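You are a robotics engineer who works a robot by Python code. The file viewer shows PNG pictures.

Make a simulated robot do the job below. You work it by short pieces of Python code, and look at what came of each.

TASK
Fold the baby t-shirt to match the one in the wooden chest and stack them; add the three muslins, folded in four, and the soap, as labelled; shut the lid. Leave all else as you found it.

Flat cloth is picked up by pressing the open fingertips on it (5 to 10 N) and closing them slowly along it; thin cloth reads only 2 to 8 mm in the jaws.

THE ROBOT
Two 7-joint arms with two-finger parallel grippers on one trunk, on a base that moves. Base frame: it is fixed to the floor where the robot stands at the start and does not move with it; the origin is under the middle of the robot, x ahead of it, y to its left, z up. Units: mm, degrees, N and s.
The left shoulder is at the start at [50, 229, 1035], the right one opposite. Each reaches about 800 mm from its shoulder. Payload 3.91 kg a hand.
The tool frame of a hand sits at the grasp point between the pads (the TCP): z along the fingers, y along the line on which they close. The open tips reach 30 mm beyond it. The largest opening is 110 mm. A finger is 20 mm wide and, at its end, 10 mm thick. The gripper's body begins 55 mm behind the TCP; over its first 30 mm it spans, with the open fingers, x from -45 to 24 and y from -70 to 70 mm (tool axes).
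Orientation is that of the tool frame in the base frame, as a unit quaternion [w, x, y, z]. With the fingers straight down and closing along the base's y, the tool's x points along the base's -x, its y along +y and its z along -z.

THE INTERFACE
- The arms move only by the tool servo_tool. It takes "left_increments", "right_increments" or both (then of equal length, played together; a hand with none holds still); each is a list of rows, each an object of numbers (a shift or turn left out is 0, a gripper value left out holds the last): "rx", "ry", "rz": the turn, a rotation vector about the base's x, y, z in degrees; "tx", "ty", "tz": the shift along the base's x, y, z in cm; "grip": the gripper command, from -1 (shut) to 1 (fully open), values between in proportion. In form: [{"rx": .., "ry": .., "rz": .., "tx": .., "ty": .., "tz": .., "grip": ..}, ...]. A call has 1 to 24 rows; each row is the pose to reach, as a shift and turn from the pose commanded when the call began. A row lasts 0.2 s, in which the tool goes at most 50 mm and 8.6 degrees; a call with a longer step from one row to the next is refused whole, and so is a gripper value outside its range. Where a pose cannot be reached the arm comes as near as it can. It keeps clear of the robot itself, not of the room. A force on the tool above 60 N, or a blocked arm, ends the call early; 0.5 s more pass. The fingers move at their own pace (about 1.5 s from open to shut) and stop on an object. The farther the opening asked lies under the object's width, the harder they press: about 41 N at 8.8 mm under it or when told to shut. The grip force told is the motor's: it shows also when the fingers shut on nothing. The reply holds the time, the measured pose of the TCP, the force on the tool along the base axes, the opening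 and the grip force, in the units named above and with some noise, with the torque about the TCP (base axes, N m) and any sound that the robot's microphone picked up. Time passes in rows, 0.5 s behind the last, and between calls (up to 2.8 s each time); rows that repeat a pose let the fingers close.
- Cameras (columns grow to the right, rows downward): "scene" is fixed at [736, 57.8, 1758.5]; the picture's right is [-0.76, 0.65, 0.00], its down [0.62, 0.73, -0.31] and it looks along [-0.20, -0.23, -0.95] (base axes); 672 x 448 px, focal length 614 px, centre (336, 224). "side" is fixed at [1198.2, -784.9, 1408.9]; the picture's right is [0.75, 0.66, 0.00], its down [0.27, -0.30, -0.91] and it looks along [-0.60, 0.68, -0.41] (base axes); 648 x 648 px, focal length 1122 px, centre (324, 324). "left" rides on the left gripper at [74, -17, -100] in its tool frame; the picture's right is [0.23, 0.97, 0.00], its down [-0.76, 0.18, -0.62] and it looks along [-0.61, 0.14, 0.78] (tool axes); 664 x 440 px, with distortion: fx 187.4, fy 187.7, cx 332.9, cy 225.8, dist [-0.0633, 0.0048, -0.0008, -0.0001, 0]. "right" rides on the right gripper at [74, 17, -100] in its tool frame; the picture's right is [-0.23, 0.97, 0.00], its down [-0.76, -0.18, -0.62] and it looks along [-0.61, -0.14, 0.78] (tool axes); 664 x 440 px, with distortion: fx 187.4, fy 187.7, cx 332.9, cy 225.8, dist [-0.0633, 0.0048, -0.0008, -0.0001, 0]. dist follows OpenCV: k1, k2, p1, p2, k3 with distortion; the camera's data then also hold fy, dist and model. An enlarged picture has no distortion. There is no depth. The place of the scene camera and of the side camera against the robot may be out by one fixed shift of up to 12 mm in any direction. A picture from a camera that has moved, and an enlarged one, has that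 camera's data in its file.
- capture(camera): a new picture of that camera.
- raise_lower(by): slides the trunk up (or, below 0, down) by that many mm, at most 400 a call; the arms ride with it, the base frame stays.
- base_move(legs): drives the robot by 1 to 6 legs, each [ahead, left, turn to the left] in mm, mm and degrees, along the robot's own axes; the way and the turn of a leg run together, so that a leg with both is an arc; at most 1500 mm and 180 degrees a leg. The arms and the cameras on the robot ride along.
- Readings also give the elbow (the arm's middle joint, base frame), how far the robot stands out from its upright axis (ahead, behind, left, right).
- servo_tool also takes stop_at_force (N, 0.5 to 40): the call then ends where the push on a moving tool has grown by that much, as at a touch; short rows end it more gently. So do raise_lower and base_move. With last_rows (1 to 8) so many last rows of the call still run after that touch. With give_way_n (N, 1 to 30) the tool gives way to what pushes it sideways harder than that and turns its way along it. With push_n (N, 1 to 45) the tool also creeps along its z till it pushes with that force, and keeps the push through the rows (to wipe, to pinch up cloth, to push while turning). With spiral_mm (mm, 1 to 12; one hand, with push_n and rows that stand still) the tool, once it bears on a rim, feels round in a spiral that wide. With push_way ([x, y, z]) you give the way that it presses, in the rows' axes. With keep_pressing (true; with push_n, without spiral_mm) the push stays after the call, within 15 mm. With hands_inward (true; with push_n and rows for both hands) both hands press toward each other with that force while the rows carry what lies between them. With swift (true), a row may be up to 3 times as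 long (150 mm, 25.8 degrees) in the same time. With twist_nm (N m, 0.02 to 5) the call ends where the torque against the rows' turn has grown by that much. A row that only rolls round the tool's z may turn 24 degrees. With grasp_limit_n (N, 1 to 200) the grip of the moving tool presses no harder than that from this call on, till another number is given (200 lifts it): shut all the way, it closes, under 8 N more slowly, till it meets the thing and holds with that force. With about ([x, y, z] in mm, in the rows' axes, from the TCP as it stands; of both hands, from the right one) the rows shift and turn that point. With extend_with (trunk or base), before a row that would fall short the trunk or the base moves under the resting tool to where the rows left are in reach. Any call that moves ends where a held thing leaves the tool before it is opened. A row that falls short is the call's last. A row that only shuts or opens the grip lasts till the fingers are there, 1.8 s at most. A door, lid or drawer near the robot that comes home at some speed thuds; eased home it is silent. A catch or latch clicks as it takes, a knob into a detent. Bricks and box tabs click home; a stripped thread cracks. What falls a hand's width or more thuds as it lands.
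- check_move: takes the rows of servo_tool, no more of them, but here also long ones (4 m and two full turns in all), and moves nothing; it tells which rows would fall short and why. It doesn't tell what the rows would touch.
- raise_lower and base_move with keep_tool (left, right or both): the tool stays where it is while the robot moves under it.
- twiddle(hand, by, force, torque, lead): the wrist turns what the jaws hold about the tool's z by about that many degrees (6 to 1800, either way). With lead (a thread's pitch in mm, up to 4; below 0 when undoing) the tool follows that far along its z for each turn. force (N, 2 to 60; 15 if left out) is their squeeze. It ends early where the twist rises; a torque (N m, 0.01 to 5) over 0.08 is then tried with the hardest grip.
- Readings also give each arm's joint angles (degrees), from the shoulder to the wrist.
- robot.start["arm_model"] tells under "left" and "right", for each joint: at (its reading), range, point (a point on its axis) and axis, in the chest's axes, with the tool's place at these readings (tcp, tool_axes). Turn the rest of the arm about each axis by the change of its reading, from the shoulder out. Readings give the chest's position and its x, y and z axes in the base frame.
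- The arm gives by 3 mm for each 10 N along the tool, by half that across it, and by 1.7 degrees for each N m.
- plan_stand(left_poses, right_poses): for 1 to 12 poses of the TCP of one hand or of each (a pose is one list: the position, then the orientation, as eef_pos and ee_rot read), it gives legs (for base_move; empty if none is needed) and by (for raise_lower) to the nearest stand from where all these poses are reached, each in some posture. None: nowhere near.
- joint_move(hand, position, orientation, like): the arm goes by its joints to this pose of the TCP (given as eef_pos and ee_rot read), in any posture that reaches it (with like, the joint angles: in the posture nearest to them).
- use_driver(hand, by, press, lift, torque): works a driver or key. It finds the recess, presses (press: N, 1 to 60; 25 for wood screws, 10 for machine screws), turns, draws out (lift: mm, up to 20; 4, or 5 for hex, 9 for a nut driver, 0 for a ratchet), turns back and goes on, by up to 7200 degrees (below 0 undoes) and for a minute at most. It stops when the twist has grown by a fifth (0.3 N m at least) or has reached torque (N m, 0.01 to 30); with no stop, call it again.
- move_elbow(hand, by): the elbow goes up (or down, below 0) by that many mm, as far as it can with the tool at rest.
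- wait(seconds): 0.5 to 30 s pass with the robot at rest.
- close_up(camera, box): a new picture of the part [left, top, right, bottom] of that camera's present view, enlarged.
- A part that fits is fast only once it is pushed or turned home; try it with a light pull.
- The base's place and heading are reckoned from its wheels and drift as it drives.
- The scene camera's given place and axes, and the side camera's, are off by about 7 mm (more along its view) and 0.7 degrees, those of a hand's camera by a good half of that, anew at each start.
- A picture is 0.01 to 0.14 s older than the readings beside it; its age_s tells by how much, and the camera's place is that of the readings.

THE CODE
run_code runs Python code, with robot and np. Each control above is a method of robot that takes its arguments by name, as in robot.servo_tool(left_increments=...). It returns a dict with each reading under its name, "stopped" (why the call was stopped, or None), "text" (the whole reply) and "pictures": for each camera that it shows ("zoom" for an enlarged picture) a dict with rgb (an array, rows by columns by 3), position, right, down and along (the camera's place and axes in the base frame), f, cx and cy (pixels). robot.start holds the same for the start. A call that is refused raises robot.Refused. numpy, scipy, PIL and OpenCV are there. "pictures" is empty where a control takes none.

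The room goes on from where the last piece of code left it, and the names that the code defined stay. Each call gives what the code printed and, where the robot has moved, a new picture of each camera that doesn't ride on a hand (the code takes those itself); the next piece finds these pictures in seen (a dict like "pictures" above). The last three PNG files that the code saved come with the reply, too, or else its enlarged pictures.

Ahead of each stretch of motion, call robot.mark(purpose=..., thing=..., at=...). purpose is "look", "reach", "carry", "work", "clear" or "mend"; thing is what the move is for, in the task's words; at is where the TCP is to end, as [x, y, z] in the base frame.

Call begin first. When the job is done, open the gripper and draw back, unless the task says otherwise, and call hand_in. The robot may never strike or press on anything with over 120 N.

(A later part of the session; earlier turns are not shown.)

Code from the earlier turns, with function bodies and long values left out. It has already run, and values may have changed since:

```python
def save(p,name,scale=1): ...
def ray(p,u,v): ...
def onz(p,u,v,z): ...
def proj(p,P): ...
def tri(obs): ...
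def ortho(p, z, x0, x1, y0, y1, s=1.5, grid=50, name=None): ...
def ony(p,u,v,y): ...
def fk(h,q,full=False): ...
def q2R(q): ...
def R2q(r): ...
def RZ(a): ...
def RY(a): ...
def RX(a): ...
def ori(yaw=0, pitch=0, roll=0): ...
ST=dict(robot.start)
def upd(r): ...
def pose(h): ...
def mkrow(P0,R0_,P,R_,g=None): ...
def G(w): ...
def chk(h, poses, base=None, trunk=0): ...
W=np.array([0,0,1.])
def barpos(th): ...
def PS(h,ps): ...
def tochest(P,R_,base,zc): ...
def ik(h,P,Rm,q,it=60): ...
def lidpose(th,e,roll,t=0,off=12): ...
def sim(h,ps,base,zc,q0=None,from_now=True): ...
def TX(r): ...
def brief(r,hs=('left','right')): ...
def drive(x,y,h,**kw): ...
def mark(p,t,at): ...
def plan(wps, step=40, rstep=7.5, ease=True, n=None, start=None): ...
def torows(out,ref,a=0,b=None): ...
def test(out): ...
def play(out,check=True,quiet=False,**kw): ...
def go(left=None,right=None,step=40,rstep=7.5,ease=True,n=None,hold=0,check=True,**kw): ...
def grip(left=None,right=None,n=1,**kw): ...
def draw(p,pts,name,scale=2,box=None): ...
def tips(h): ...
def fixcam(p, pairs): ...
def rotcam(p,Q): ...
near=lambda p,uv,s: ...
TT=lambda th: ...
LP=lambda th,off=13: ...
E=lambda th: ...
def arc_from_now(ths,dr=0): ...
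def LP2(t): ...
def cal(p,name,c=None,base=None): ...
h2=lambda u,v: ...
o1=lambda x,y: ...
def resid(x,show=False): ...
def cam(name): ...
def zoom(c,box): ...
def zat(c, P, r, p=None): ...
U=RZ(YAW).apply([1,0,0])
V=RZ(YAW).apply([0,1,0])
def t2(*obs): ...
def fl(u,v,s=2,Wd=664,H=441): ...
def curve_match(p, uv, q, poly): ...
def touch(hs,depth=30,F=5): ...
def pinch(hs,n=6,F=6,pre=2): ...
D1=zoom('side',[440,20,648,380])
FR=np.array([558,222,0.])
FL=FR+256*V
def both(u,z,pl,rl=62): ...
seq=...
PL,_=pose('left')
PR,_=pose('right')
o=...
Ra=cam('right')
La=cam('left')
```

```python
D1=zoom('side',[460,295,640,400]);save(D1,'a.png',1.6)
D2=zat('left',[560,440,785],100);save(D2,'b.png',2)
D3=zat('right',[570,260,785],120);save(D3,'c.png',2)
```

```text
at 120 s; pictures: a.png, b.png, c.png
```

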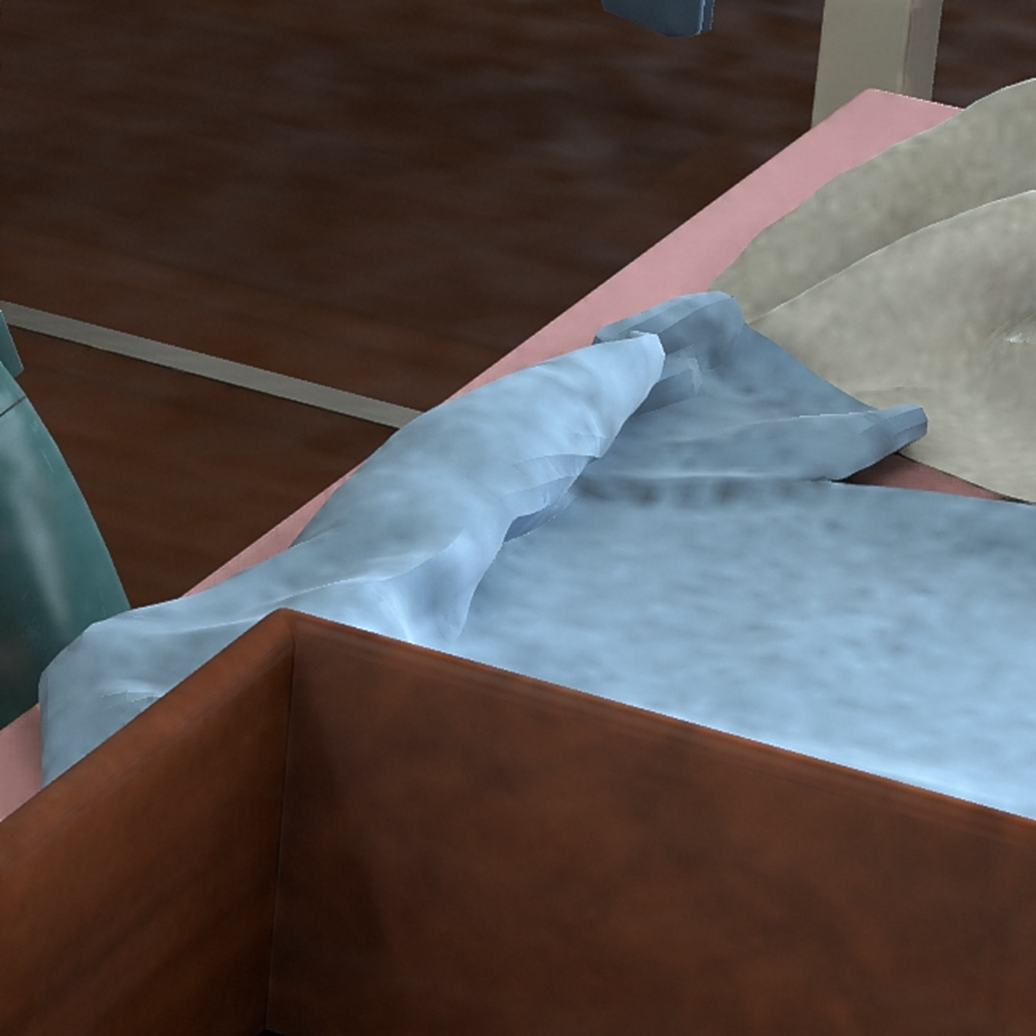

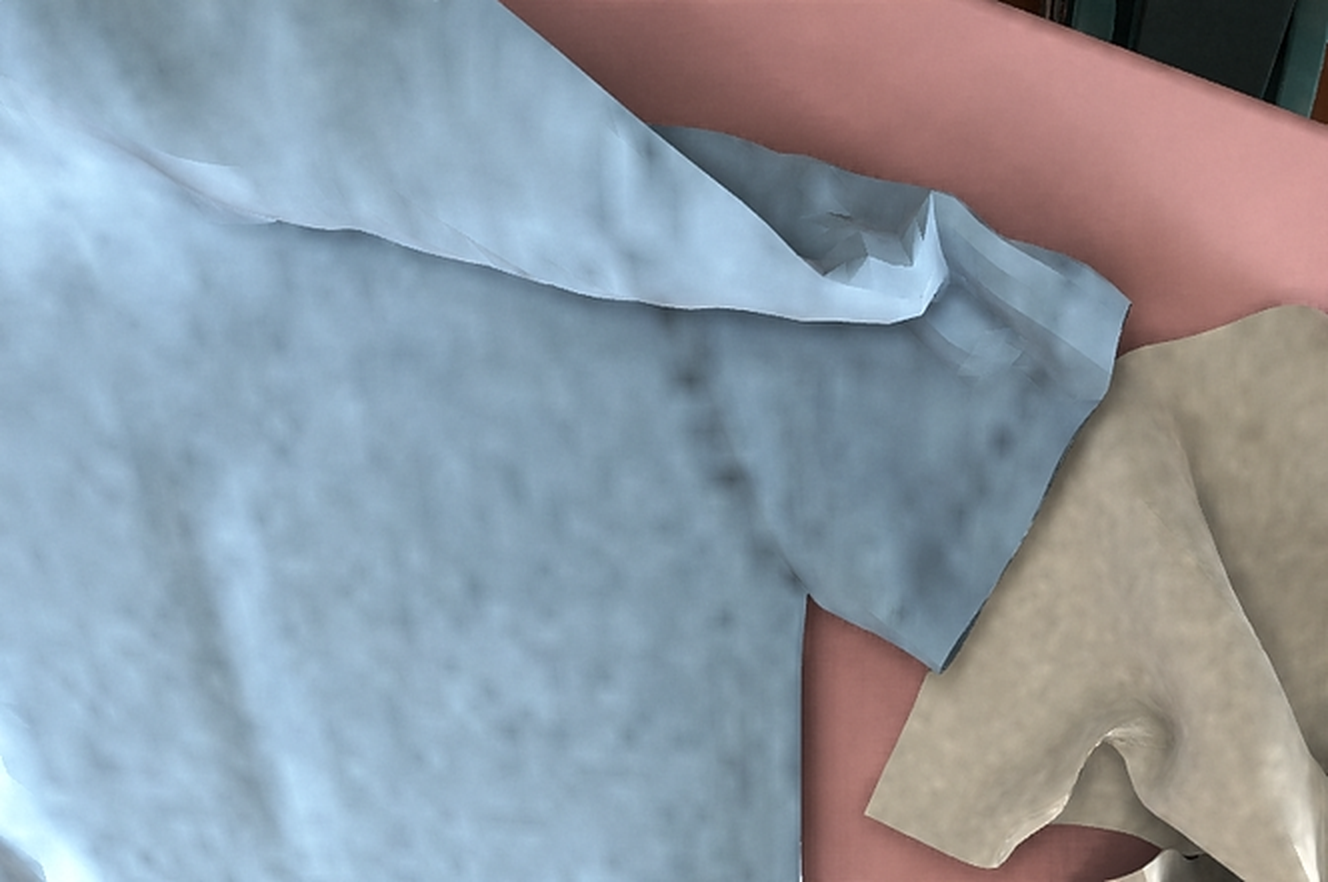

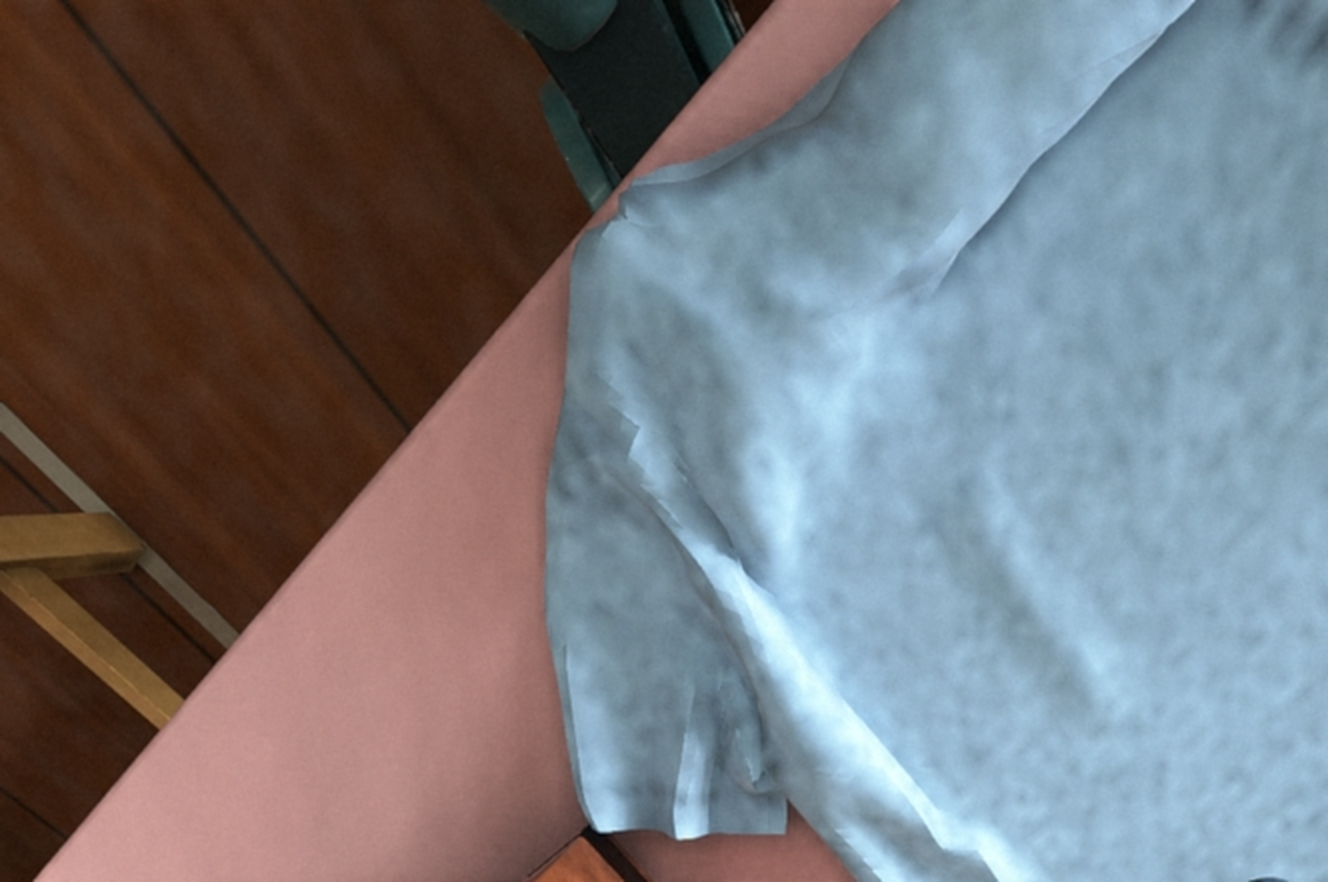

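```python
print('ridge tip',tri([(D2,*h2(922,314)),(D1,661/1.6,345/1.6)]))
print('armpit',tri([(D2,*h2(806,594)),(D1,840/1.6,482/1.6)]))
print('cuff low',tri([(D2,*h2(942,670)),(D1,922/1.6,412/1.6)]))
for uv in [(650,125),(740,205),(820,272),(700,308),(600,296),(275,221)]: print(uv,onz(D2,*h2(*uv),800).round())
print([onz(D2,*h2(*uv),785).round() for uv in [(650,125),(930,190),(1130,300)]])
print(ST['robot x, y, heading'])
```

```text
ridge tip (array([533.4, 480.2, 804.9]), [0.6, 0.6])
armpit (array([586.5, 467.2, 790.6]), [1.3, 1.3])
cuff low (array([589.3, 502.3, 797.1]), [0.0, 0.0])
(650, 125) [525. 424. 800.]
(740, 205) [530. 442. 800.]
(820, 272) [534. 459. 800.]
(700, 308) [546. 437. 800.]
(600, 296) [551. 417. 800.]
(275, 221) [560. 355. 800.]
[array([522., 420., 785.]), array([514., 476., 785.]), array([515., 521., 785.])]
[261.6, 388.9, 4.8]
at 120 s; pictures: none, as the robot has not moved
```

```python
mark('reach','left shoulder of the baby t-shirt',[536,426,823])
o=plan({'left':[([560,450,900],ori(5,0,-60),44),([537,427,858],ori(5,0,-85),44),([537,426,823],ori(5,0,-85),44)],'right':[([670,270,1000],None),([675,255,990],None),([680,250,985],None)]},step=30)
play(o)
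grip(left=0)
mark('work','baby t-shirt',[497,420,820])
go(left=[([520,424,832],None),([496,420,820],None)],step=12)
D2=cam('left');save(D2,'b.png',2)
D1=zoom('side',[460,295,640,400]);save(D1,'a.png',1.3)
```

```text
t=123.1 stopped=None base=[261.6, 388.9, 4.8] chestz=1174
  left pos=[536.7, 426.6, 822.1] w=43.7 gf=0.1 F=[0.2, 0.5, 0.1] q=[74, 16, -108, 118, 65, -78, 21]
  right pos=[678.8, 249.5, 984.9] w=100.0 gf=0.2 F=[0.2, -0.2, -0.1] q=[105, 47, -108, 117, -84, 80, -92]
  left joints allow a turn about the tool's z of: [200.0, -180.0] | right joints allow a turn about the tool's z of: [270.0, -80.0]
t=124.1 stopped=None base=[261.6, 388.9, 4.8] chestz=1174
  left pos=[536.6, 426.8, 822.7] w=2.5 gf=41.3 F=[0.0, 0.0, 0.2] q=[74, 16, -108, 118, 65, -78, 21]
  left joints allow a turn about the tool's z of: [200.0, -180.0]
t=125.5 stopped=None base=[261.6, 388.9, 4.8] chestz=1174
  left pos=[496.1, 419.9, 820.4] w=2.5 gf=40.7 F=[0.4, 0.2, 0.5] q=[71, 14, -110, 123, 61, -80, 29]
  left joints allow a turn about the tool's z of: [220.0, -170.0]
at 126 s; pictures: scene, side, b.png, a.png
```

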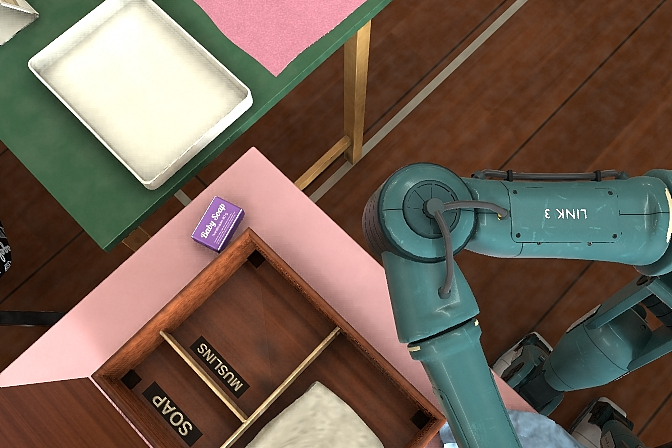

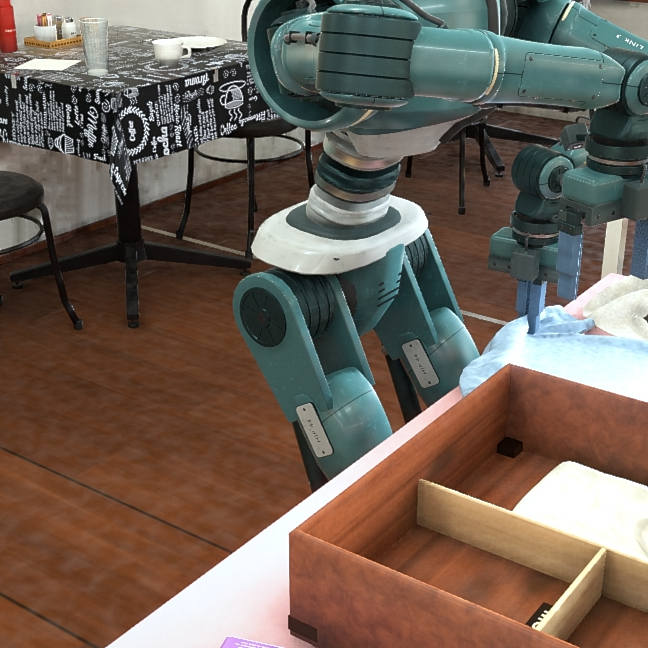

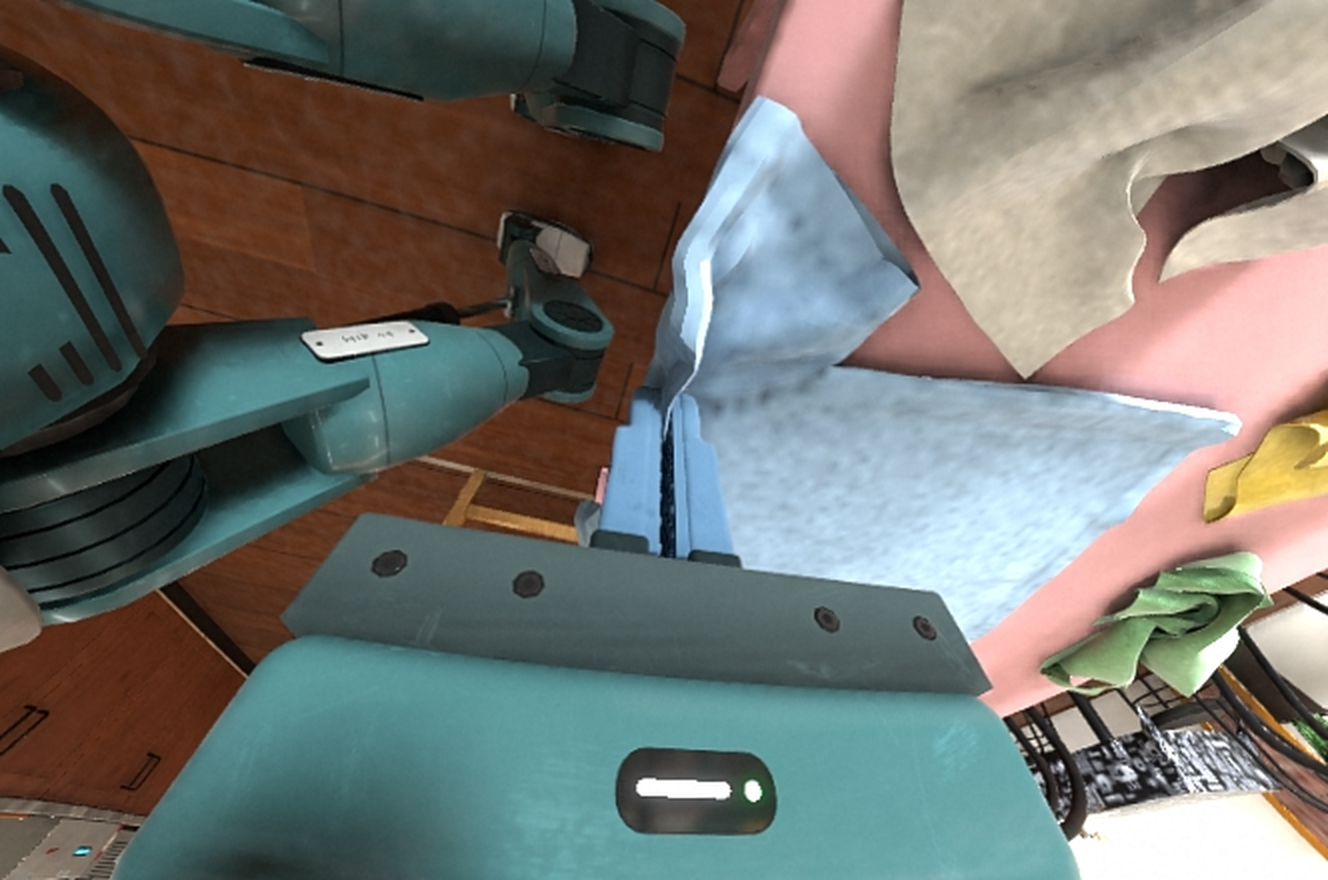

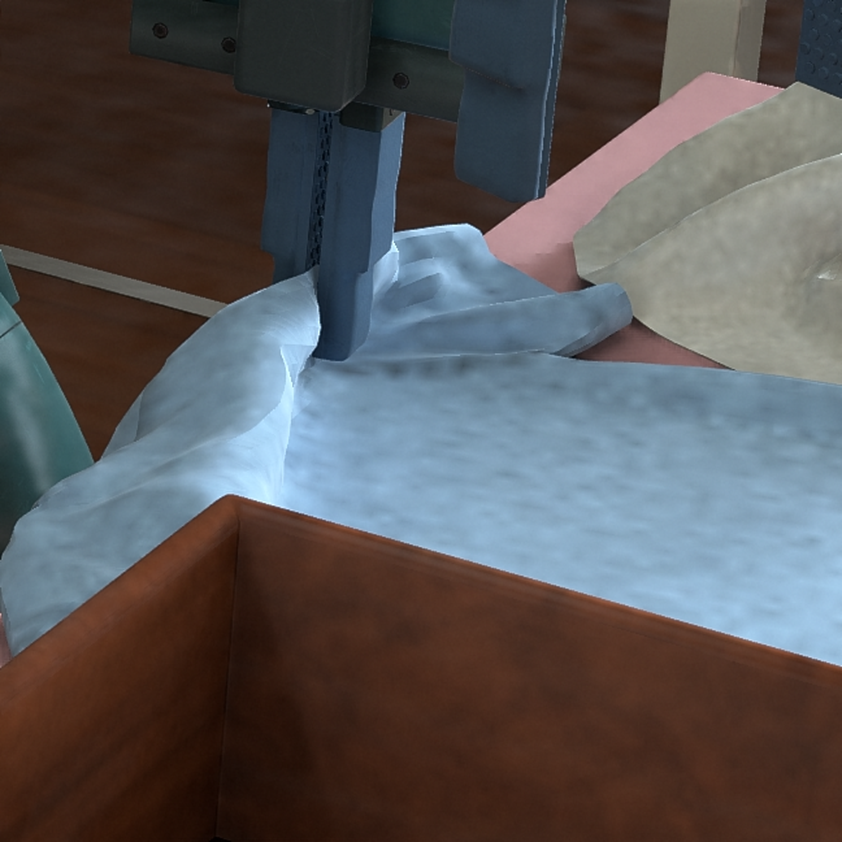

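```python
D1=zoom('side',[452,305,552,405]);save(D1,'a.png',1.5)
D2=zoom('left',[270,30,430,290]);save(D2,'b.png',2)
D3=zoom('scene',[440,380,600,448]);save(D3,'c.png',2)
```

```text
at 126 s; pictures: a.png, b.png, c.png
```

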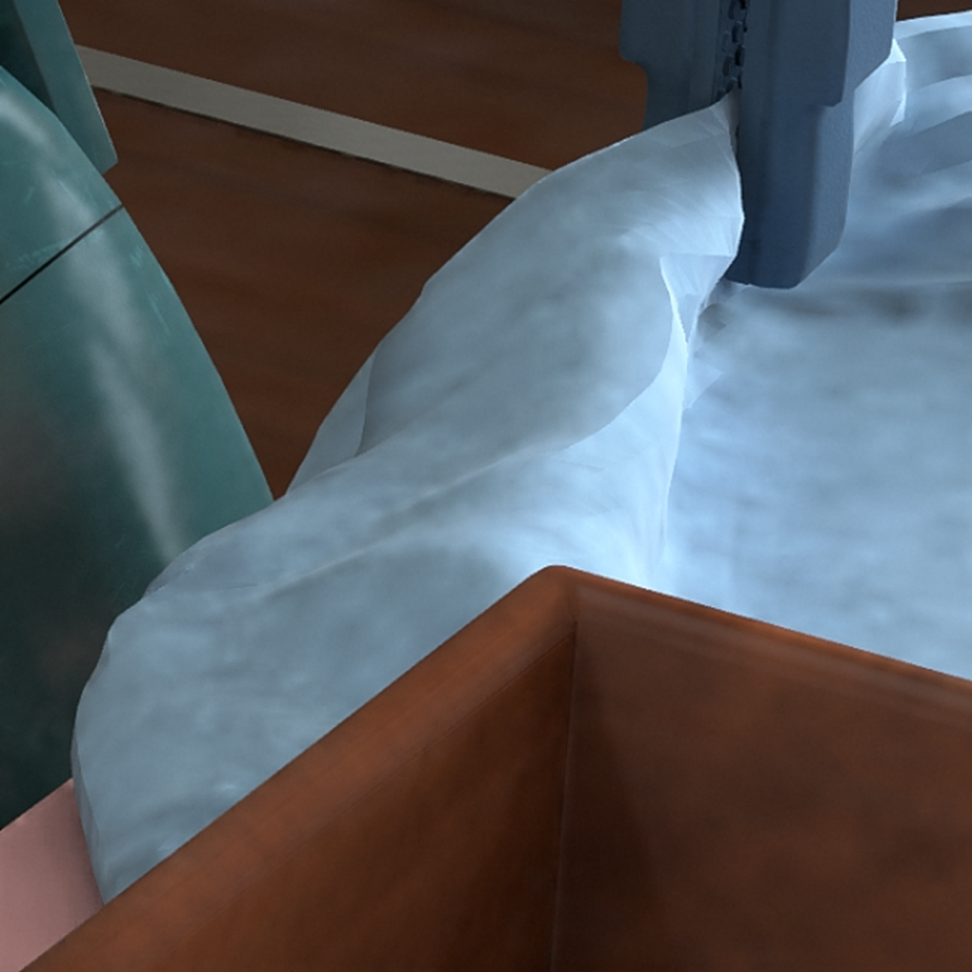

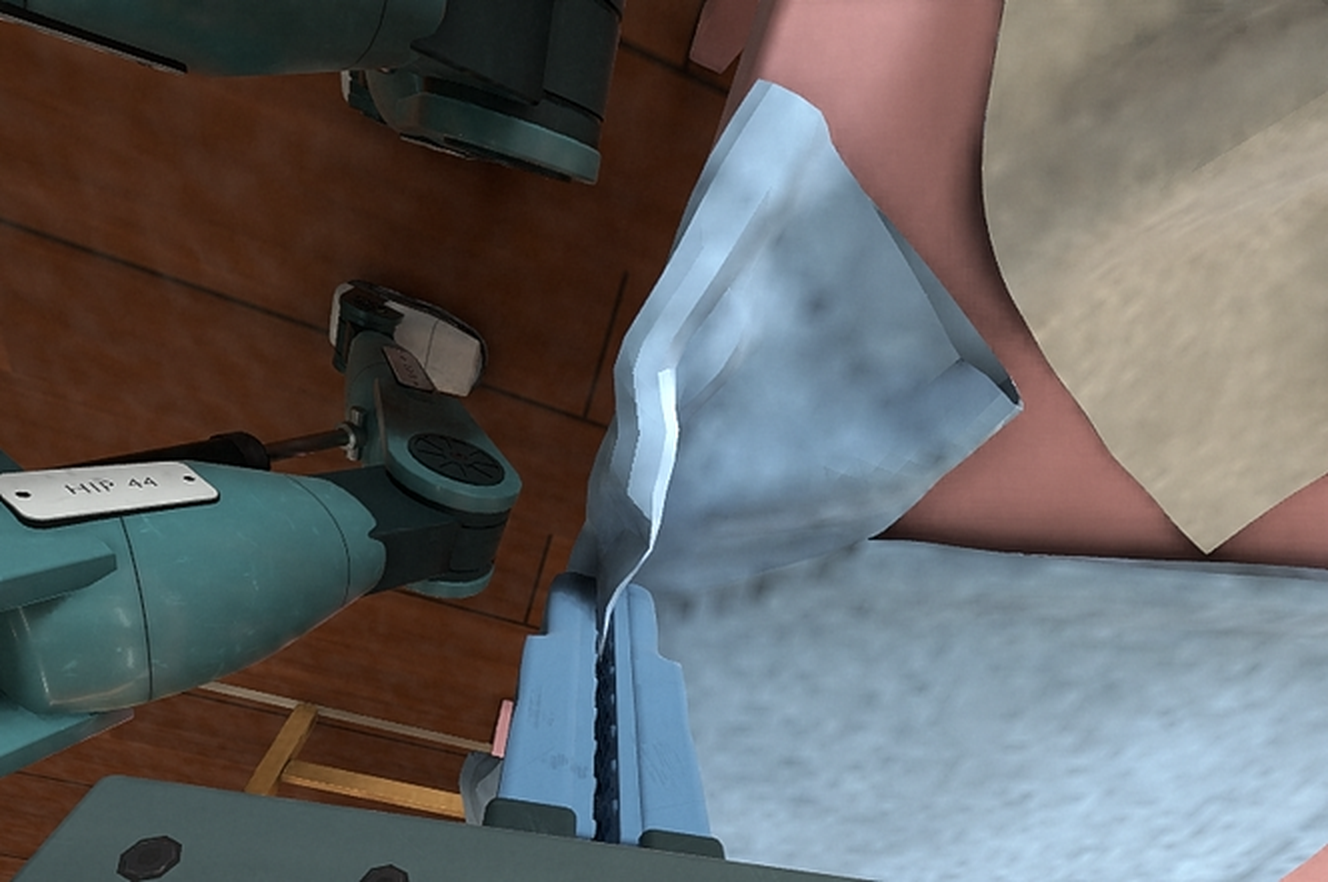

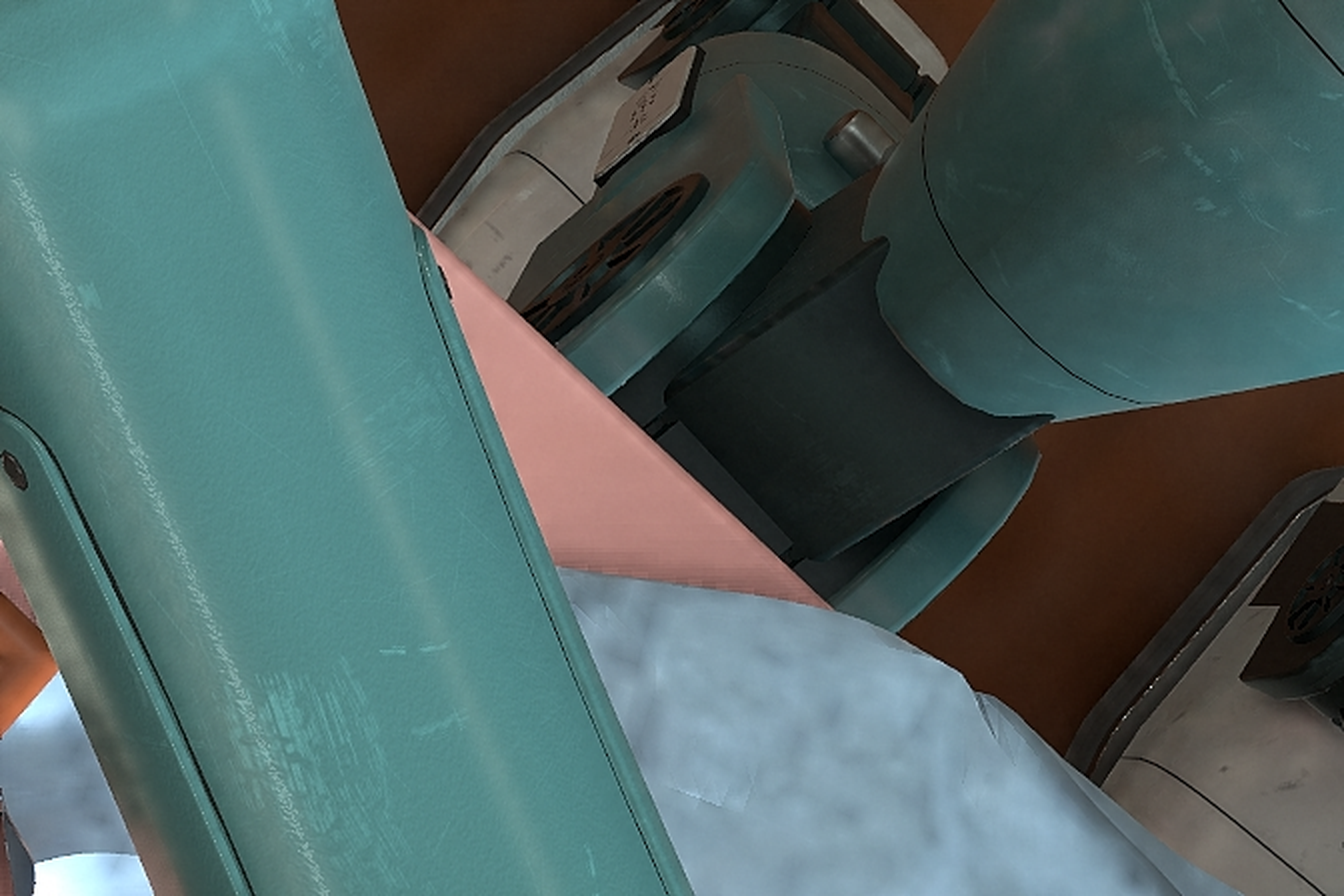

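```python
PL,_=pose('left')
mark('mend','baby t-shirt',[760,490,815])
grip(left=24)
o=plan({'left':[(PL+45*W,None,24),([600,450,930],ori(8,0,-35),36),([720,480,930],ori(11,0,0),36)],'right':[([690,255,980],None,80),([740,262,955],None,50),([790,268,930],ori(11,0,0),36)]},step=35)
play(o)
Ra=cam('right');La=cam('left')
D1=zoom('side',[452,290,648,405]);save(D1,'c.png',1.3)
ortho(Ra,783,600,900,130,580,s=2.2,name='a.png');ortho(La,783,600,900,130,580,s=2.2,name='b.png');
```

```text
t=126.4 stopped=None base=[261.6, 388.9, 4.8] chestz=1174
  left pos=[496.1, 419.9, 820.5] w=23.5 gf=0.0 F=[0.3, 0.3, 0.2] q=[71, 14, -110, 123, 61, -80, 29]
  left joints allow a turn about the tool's z of: [220.0, -170.0]
t=129.9 stopped=None base=[261.6, 388.9, 4.8] chestz=1173
  left pos=[719.4, 479.8, 929.7] w=35.5 gf=0.1 F=[0.1, 0.5, 0.2] q=[80, 22, -87, 93, 81, -90, 76]
  right pos=[791.1, 268.0, 930.0] w=36.3 gf=0.0 F=[-0.1, -0.2, -0.1] q=[95, 34, -108, 87, -84, 76, -134]
  left joints allow a turn about the tool's z of: [240.0, -100.0] | right joints allow a turn about the tool's z of: [310.0, -30.0]
at 130 s; pictures: scene, side, c.png, a.png, b.png
```

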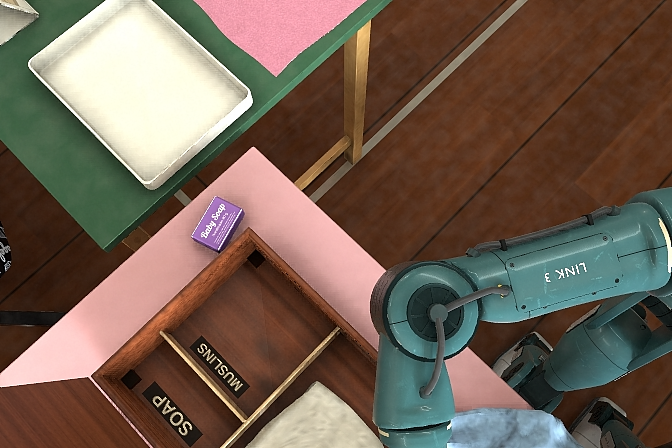

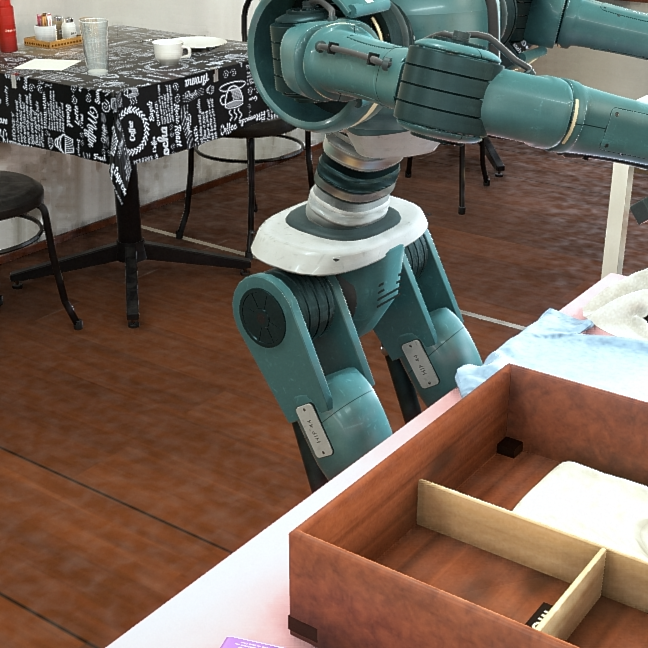

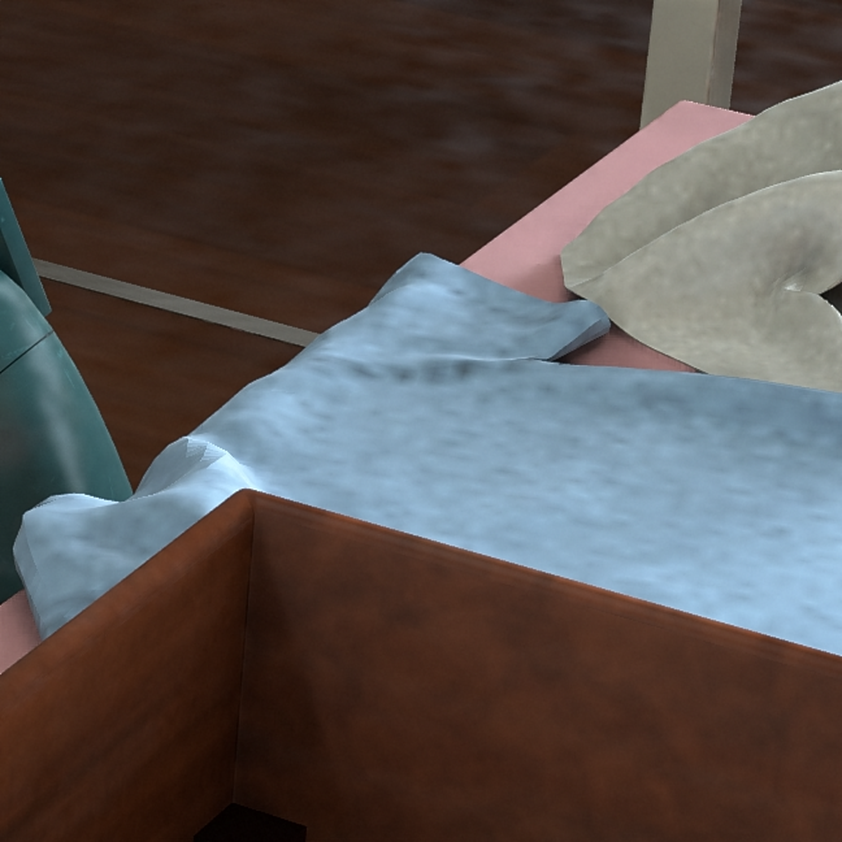

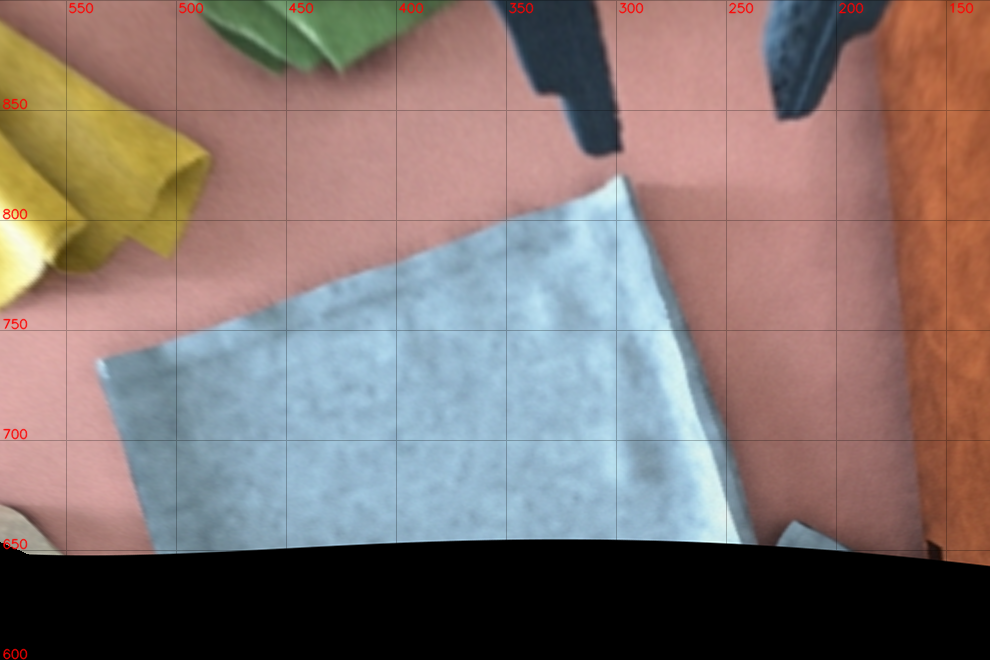

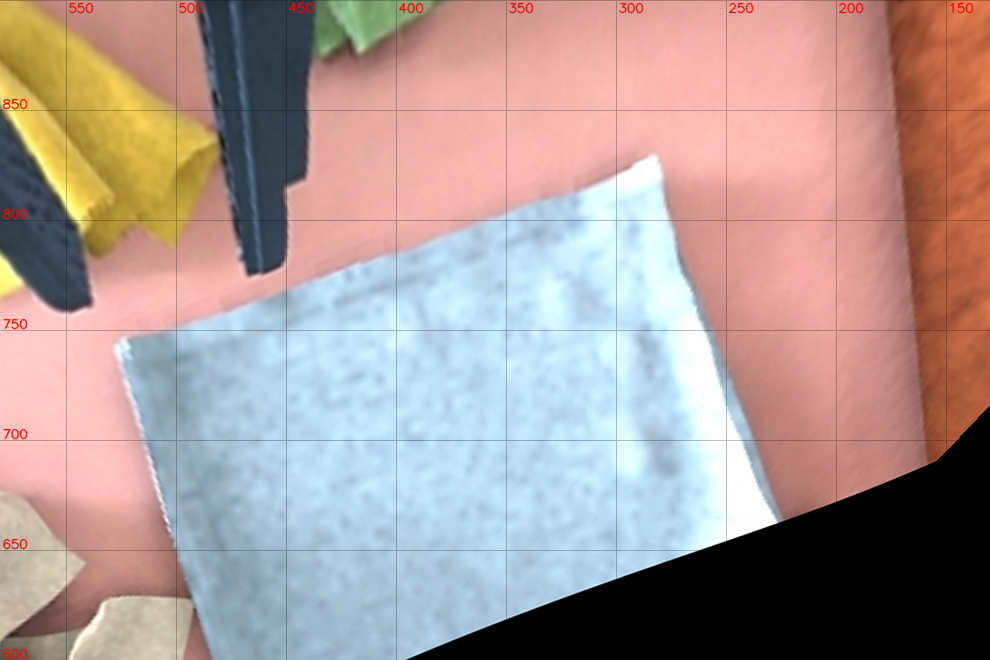

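```python
def dirs(a): return RZ(a).apply([1,0,0]),RZ(a).apply([0,1,0])
def P3(x,y,z): return np.array([x,y,z],float)
a,b=dirs(19)
gl=P3(744,526,0)-18*a-10*b;gr=P3(819,296,0)-18*a+10*b
go(left=[(gl+860*W,ori(19,0,0)),(gl+820*W,None)],right=[(gr+860*W,ori(19,0,0)),(gr+819*W,None)],step=25)
pinch(['left','right'],pre=4)
save(zoom('left',[270,150,400,240]),'a.png',1.2);save(zoom('right',[270,150,400,240]),'b.png',1.2)
```

```text
t=131.6 stopped=None base=[261.6, 388.9, 4.8] chestz=1176
  left pos=[730.2, 510.0, 819.9] w=35.5 gf=0.1 F=[-0.1, 0.5, 0.2] q=[70, 23, -92, 84, 73, -79, 77]
  right pos=[798.2, 299.9, 819.0] w=36.3 gf=0.0 F=[0.1, 0.0, 0.0] q=[83, 24, -111, 74, -90, 65, -142]
  left joints allow a turn about the tool's z of: [250.0, -100.0] | right joints allow a turn about the tool's z of: [310.0, -30.0]
t=139.7 stopped=None base=[261.6, 388.9, 4.8] chestz=1176
  left pos=[731.0, 509.5, 815.8] w=2.7 gf=41.1 F=[0.7, -0.3, 5.5] q=[70, 23, -92, 84, 72, -78, 77]
  right pos=[797.9, 301.7, 811.2] w=2.9 gf=17.2 F=[-1.4, 0.9, 6.2] q=[82, 23, -111, 74, -90, 64, -142]
  left joints allow a turn about the tool's z of: [250.0, -100.0] | right joints allow a turn about the tool's z of: [310.0, -30.0]
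at 140 s; pictures: scene, side, a.png, b.png
```

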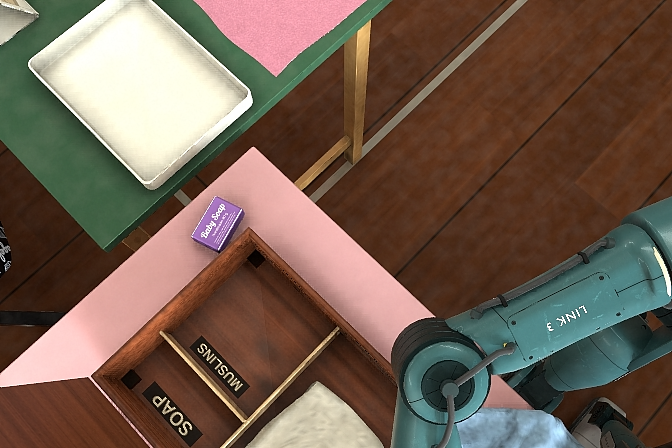

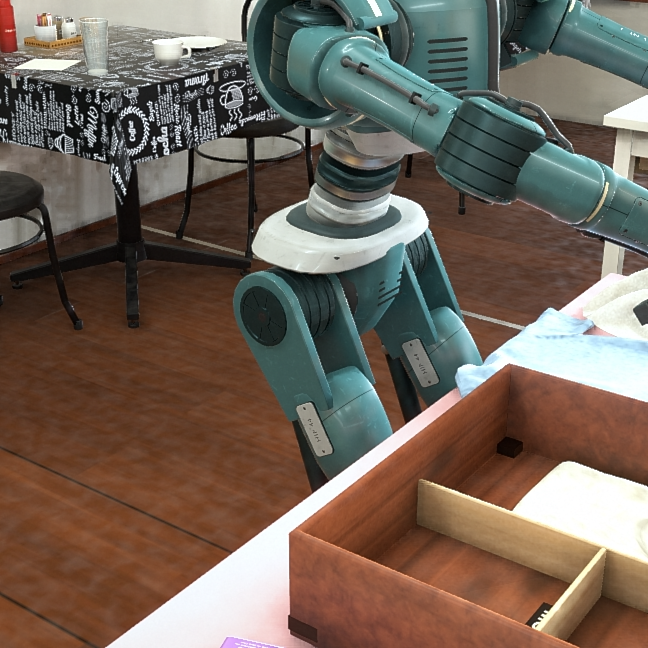

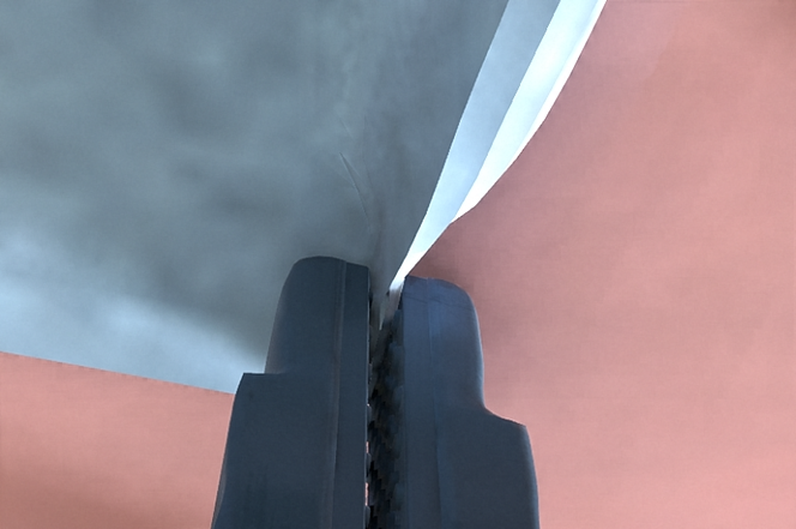

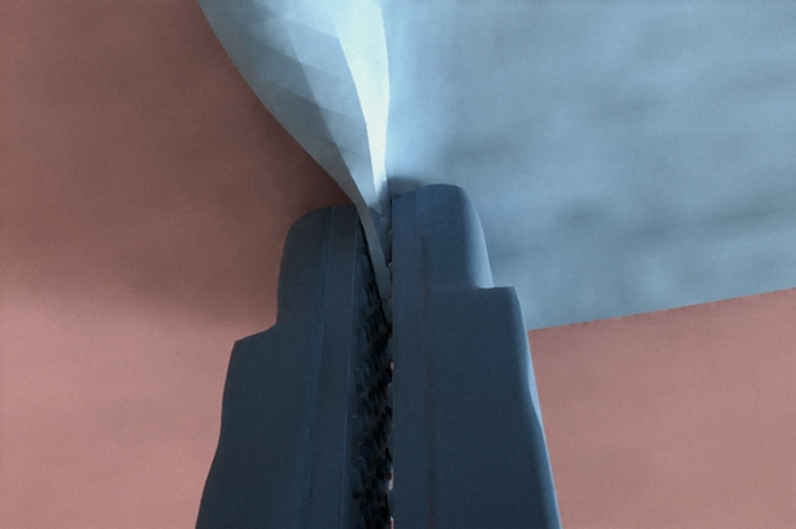

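```python
a,b=dirs(10);M=P3(812,368,0)
go(left=[(P3(748,502,828),ori(17,0,0)),(M+111*b+824*W,ori(10,0,0))],right=[(P3(805,290,826),ori(17,0,0)),(M-111*b+822*W,RX(-10)*ori(10,0,0))],step=12)
D1=zoom('side',[452,290,648,405]);save(D1,'c.png',1.5)
D3=zoom('scene',[440,380,600,448]);save(D3,'b.png',1.5)
```

```text
t=141.8 stopped=None base=[261.6, 388.9, 4.8] chestz=1176
  left pos=[792.6, 477.6, 821.1] w=2.7 gf=41.2 F=[1.0, -2.5, 0.1] q=[71, 10, -90, 61, 76, -79, 58]
  right pos=[832.0, 257.3, 819.6] w=2.9 gf=16.4 F=[-1.0, 2.7, -0.3] q=[84, 20, -113, 64, -90, 72, -140]
  left joints allow a turn about the tool's z of: [230.0, -120.0] | right joints allow a turn about the tool's z of: [310.0, -30.0]
at 142 s; pictures: scene, side, c.png, b.png
```

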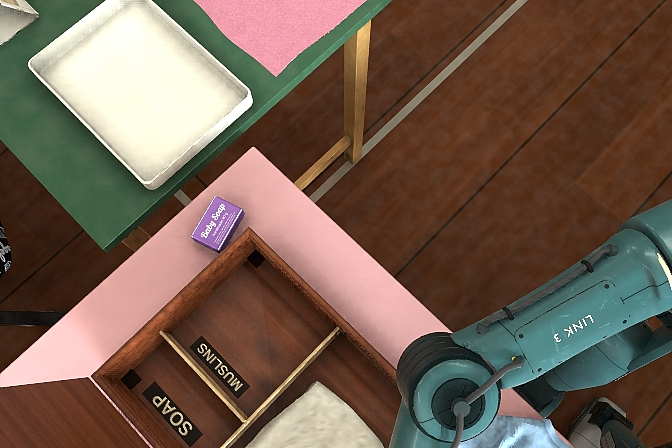

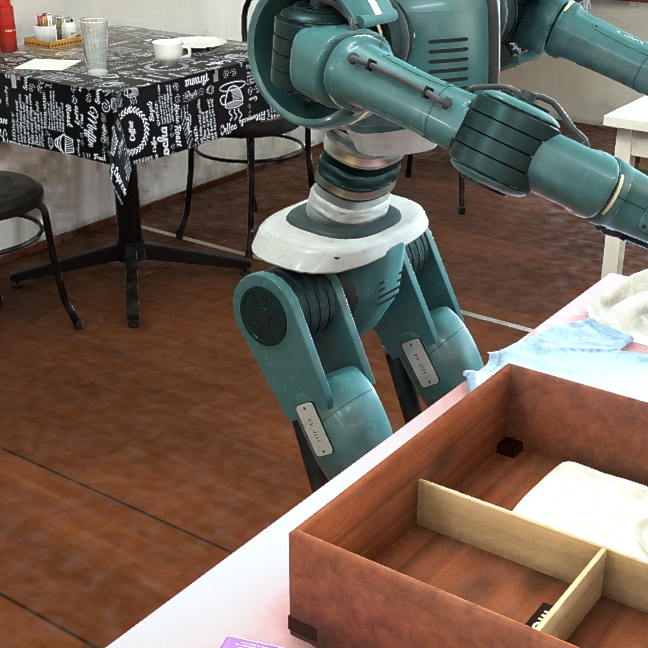

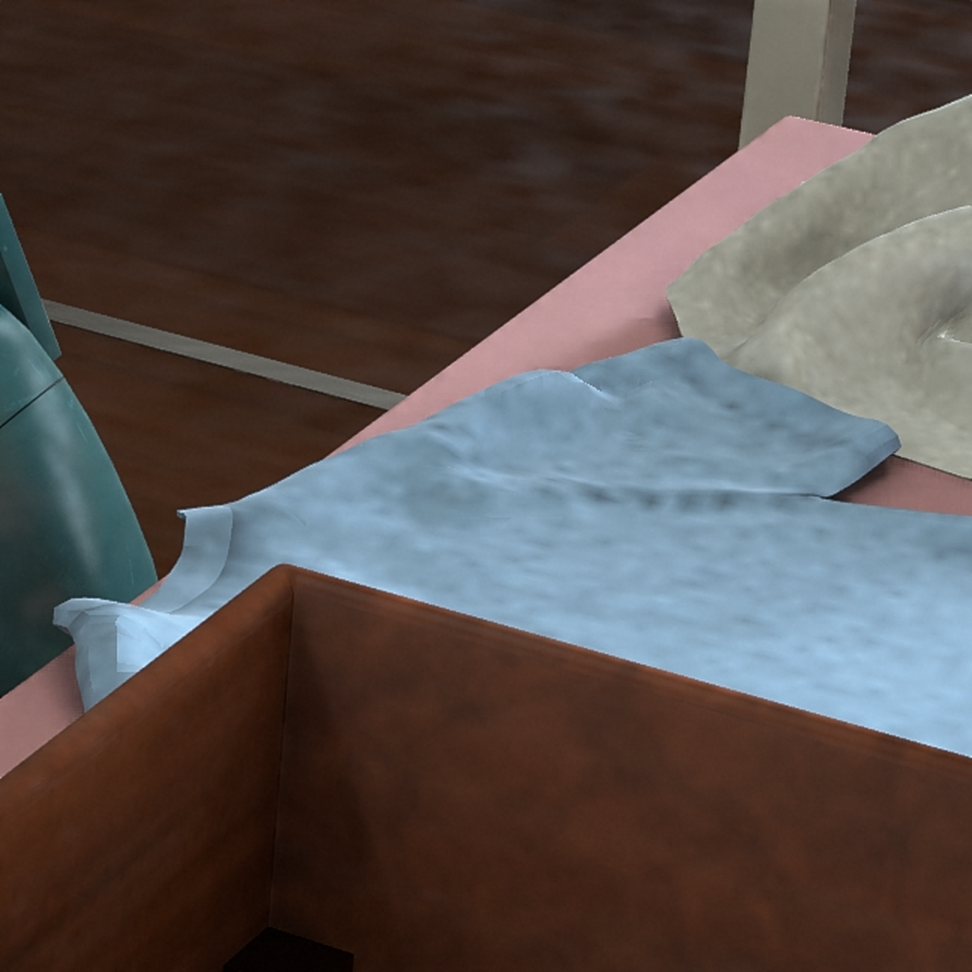

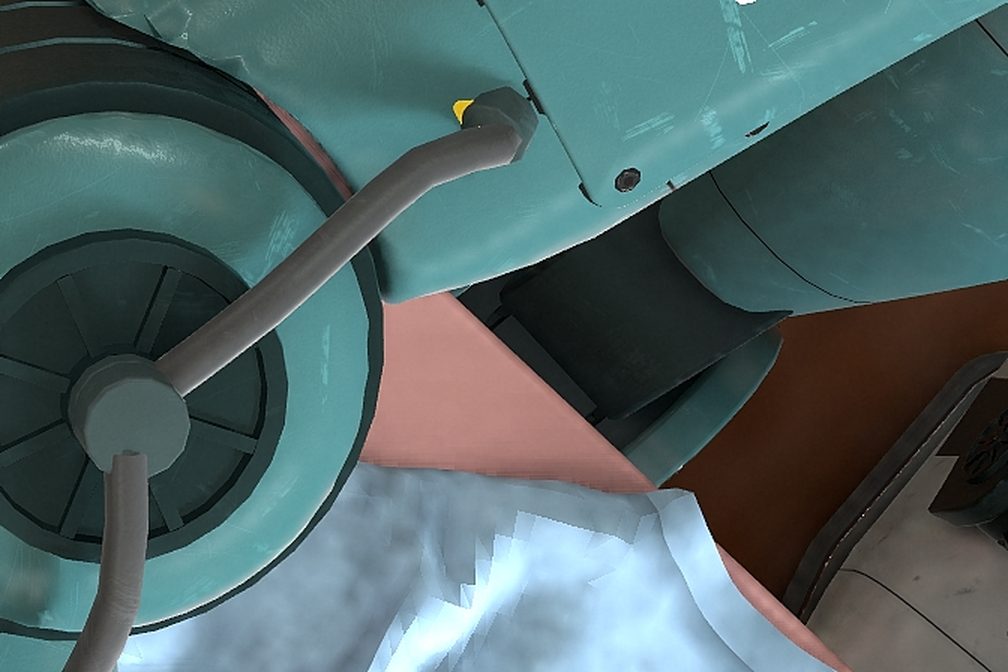

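```python
PR,RR=pose('right')
mark('reach','left sleeve of the baby t-shirt',[575,470,815])
go(right=[(PR-3*W+4*b,None)],step=10,check=False)
grip(right=22)
o=plan({'right':[(PR+45*W,None,22),([700,310,960],ori(10,0,0),60),([600,375,985],ori(10,0,0),80)]},step=38);play(o)
Ra=cam('right');save(Ra,'b.png',2)
ortho(Ra,783,470,900,130,580,s=2.2,name='a.png');
```

```text
t=142.5 stopped=None base=[261.6, 388.9, 4.8] chestz=1176
  right pos=[831.3, 260.9, 816.7] w=2.9 gf=16.5 F=[-0.6, 1.7, -0.2] q=[83, 20, -114, 63, -91, 72, -139]
  right joints allow a turn about the tool's z of: [310.0, -30.0]
t=143.3 stopped=None base=[261.6, 388.9, 4.8] chestz=1176
  right pos=[830.7, 259.7, 815.6] w=21.8 gf=0.1 F=[0.1, -0.6, 0.1] q=[83, 20, -114, 63, -91, 72, -139]
  right joints allow a turn about the tool's z of: [310.0, -30.0]
t=146.0 stopped=None base=[261.6, 388.9, 4.8] chestz=1173
  right pos=[599.8, 375.2, 985.0] w=79.8 gf=0.0 F=[0.2, -0.2, 0.0] q=[104, 24, -103, 121, -83, 78, -90]
  right joints allow a turn about the tool's z of: [300.0, -80.0]
at 146 s; pictures: scene, side, b.png, a.png
```

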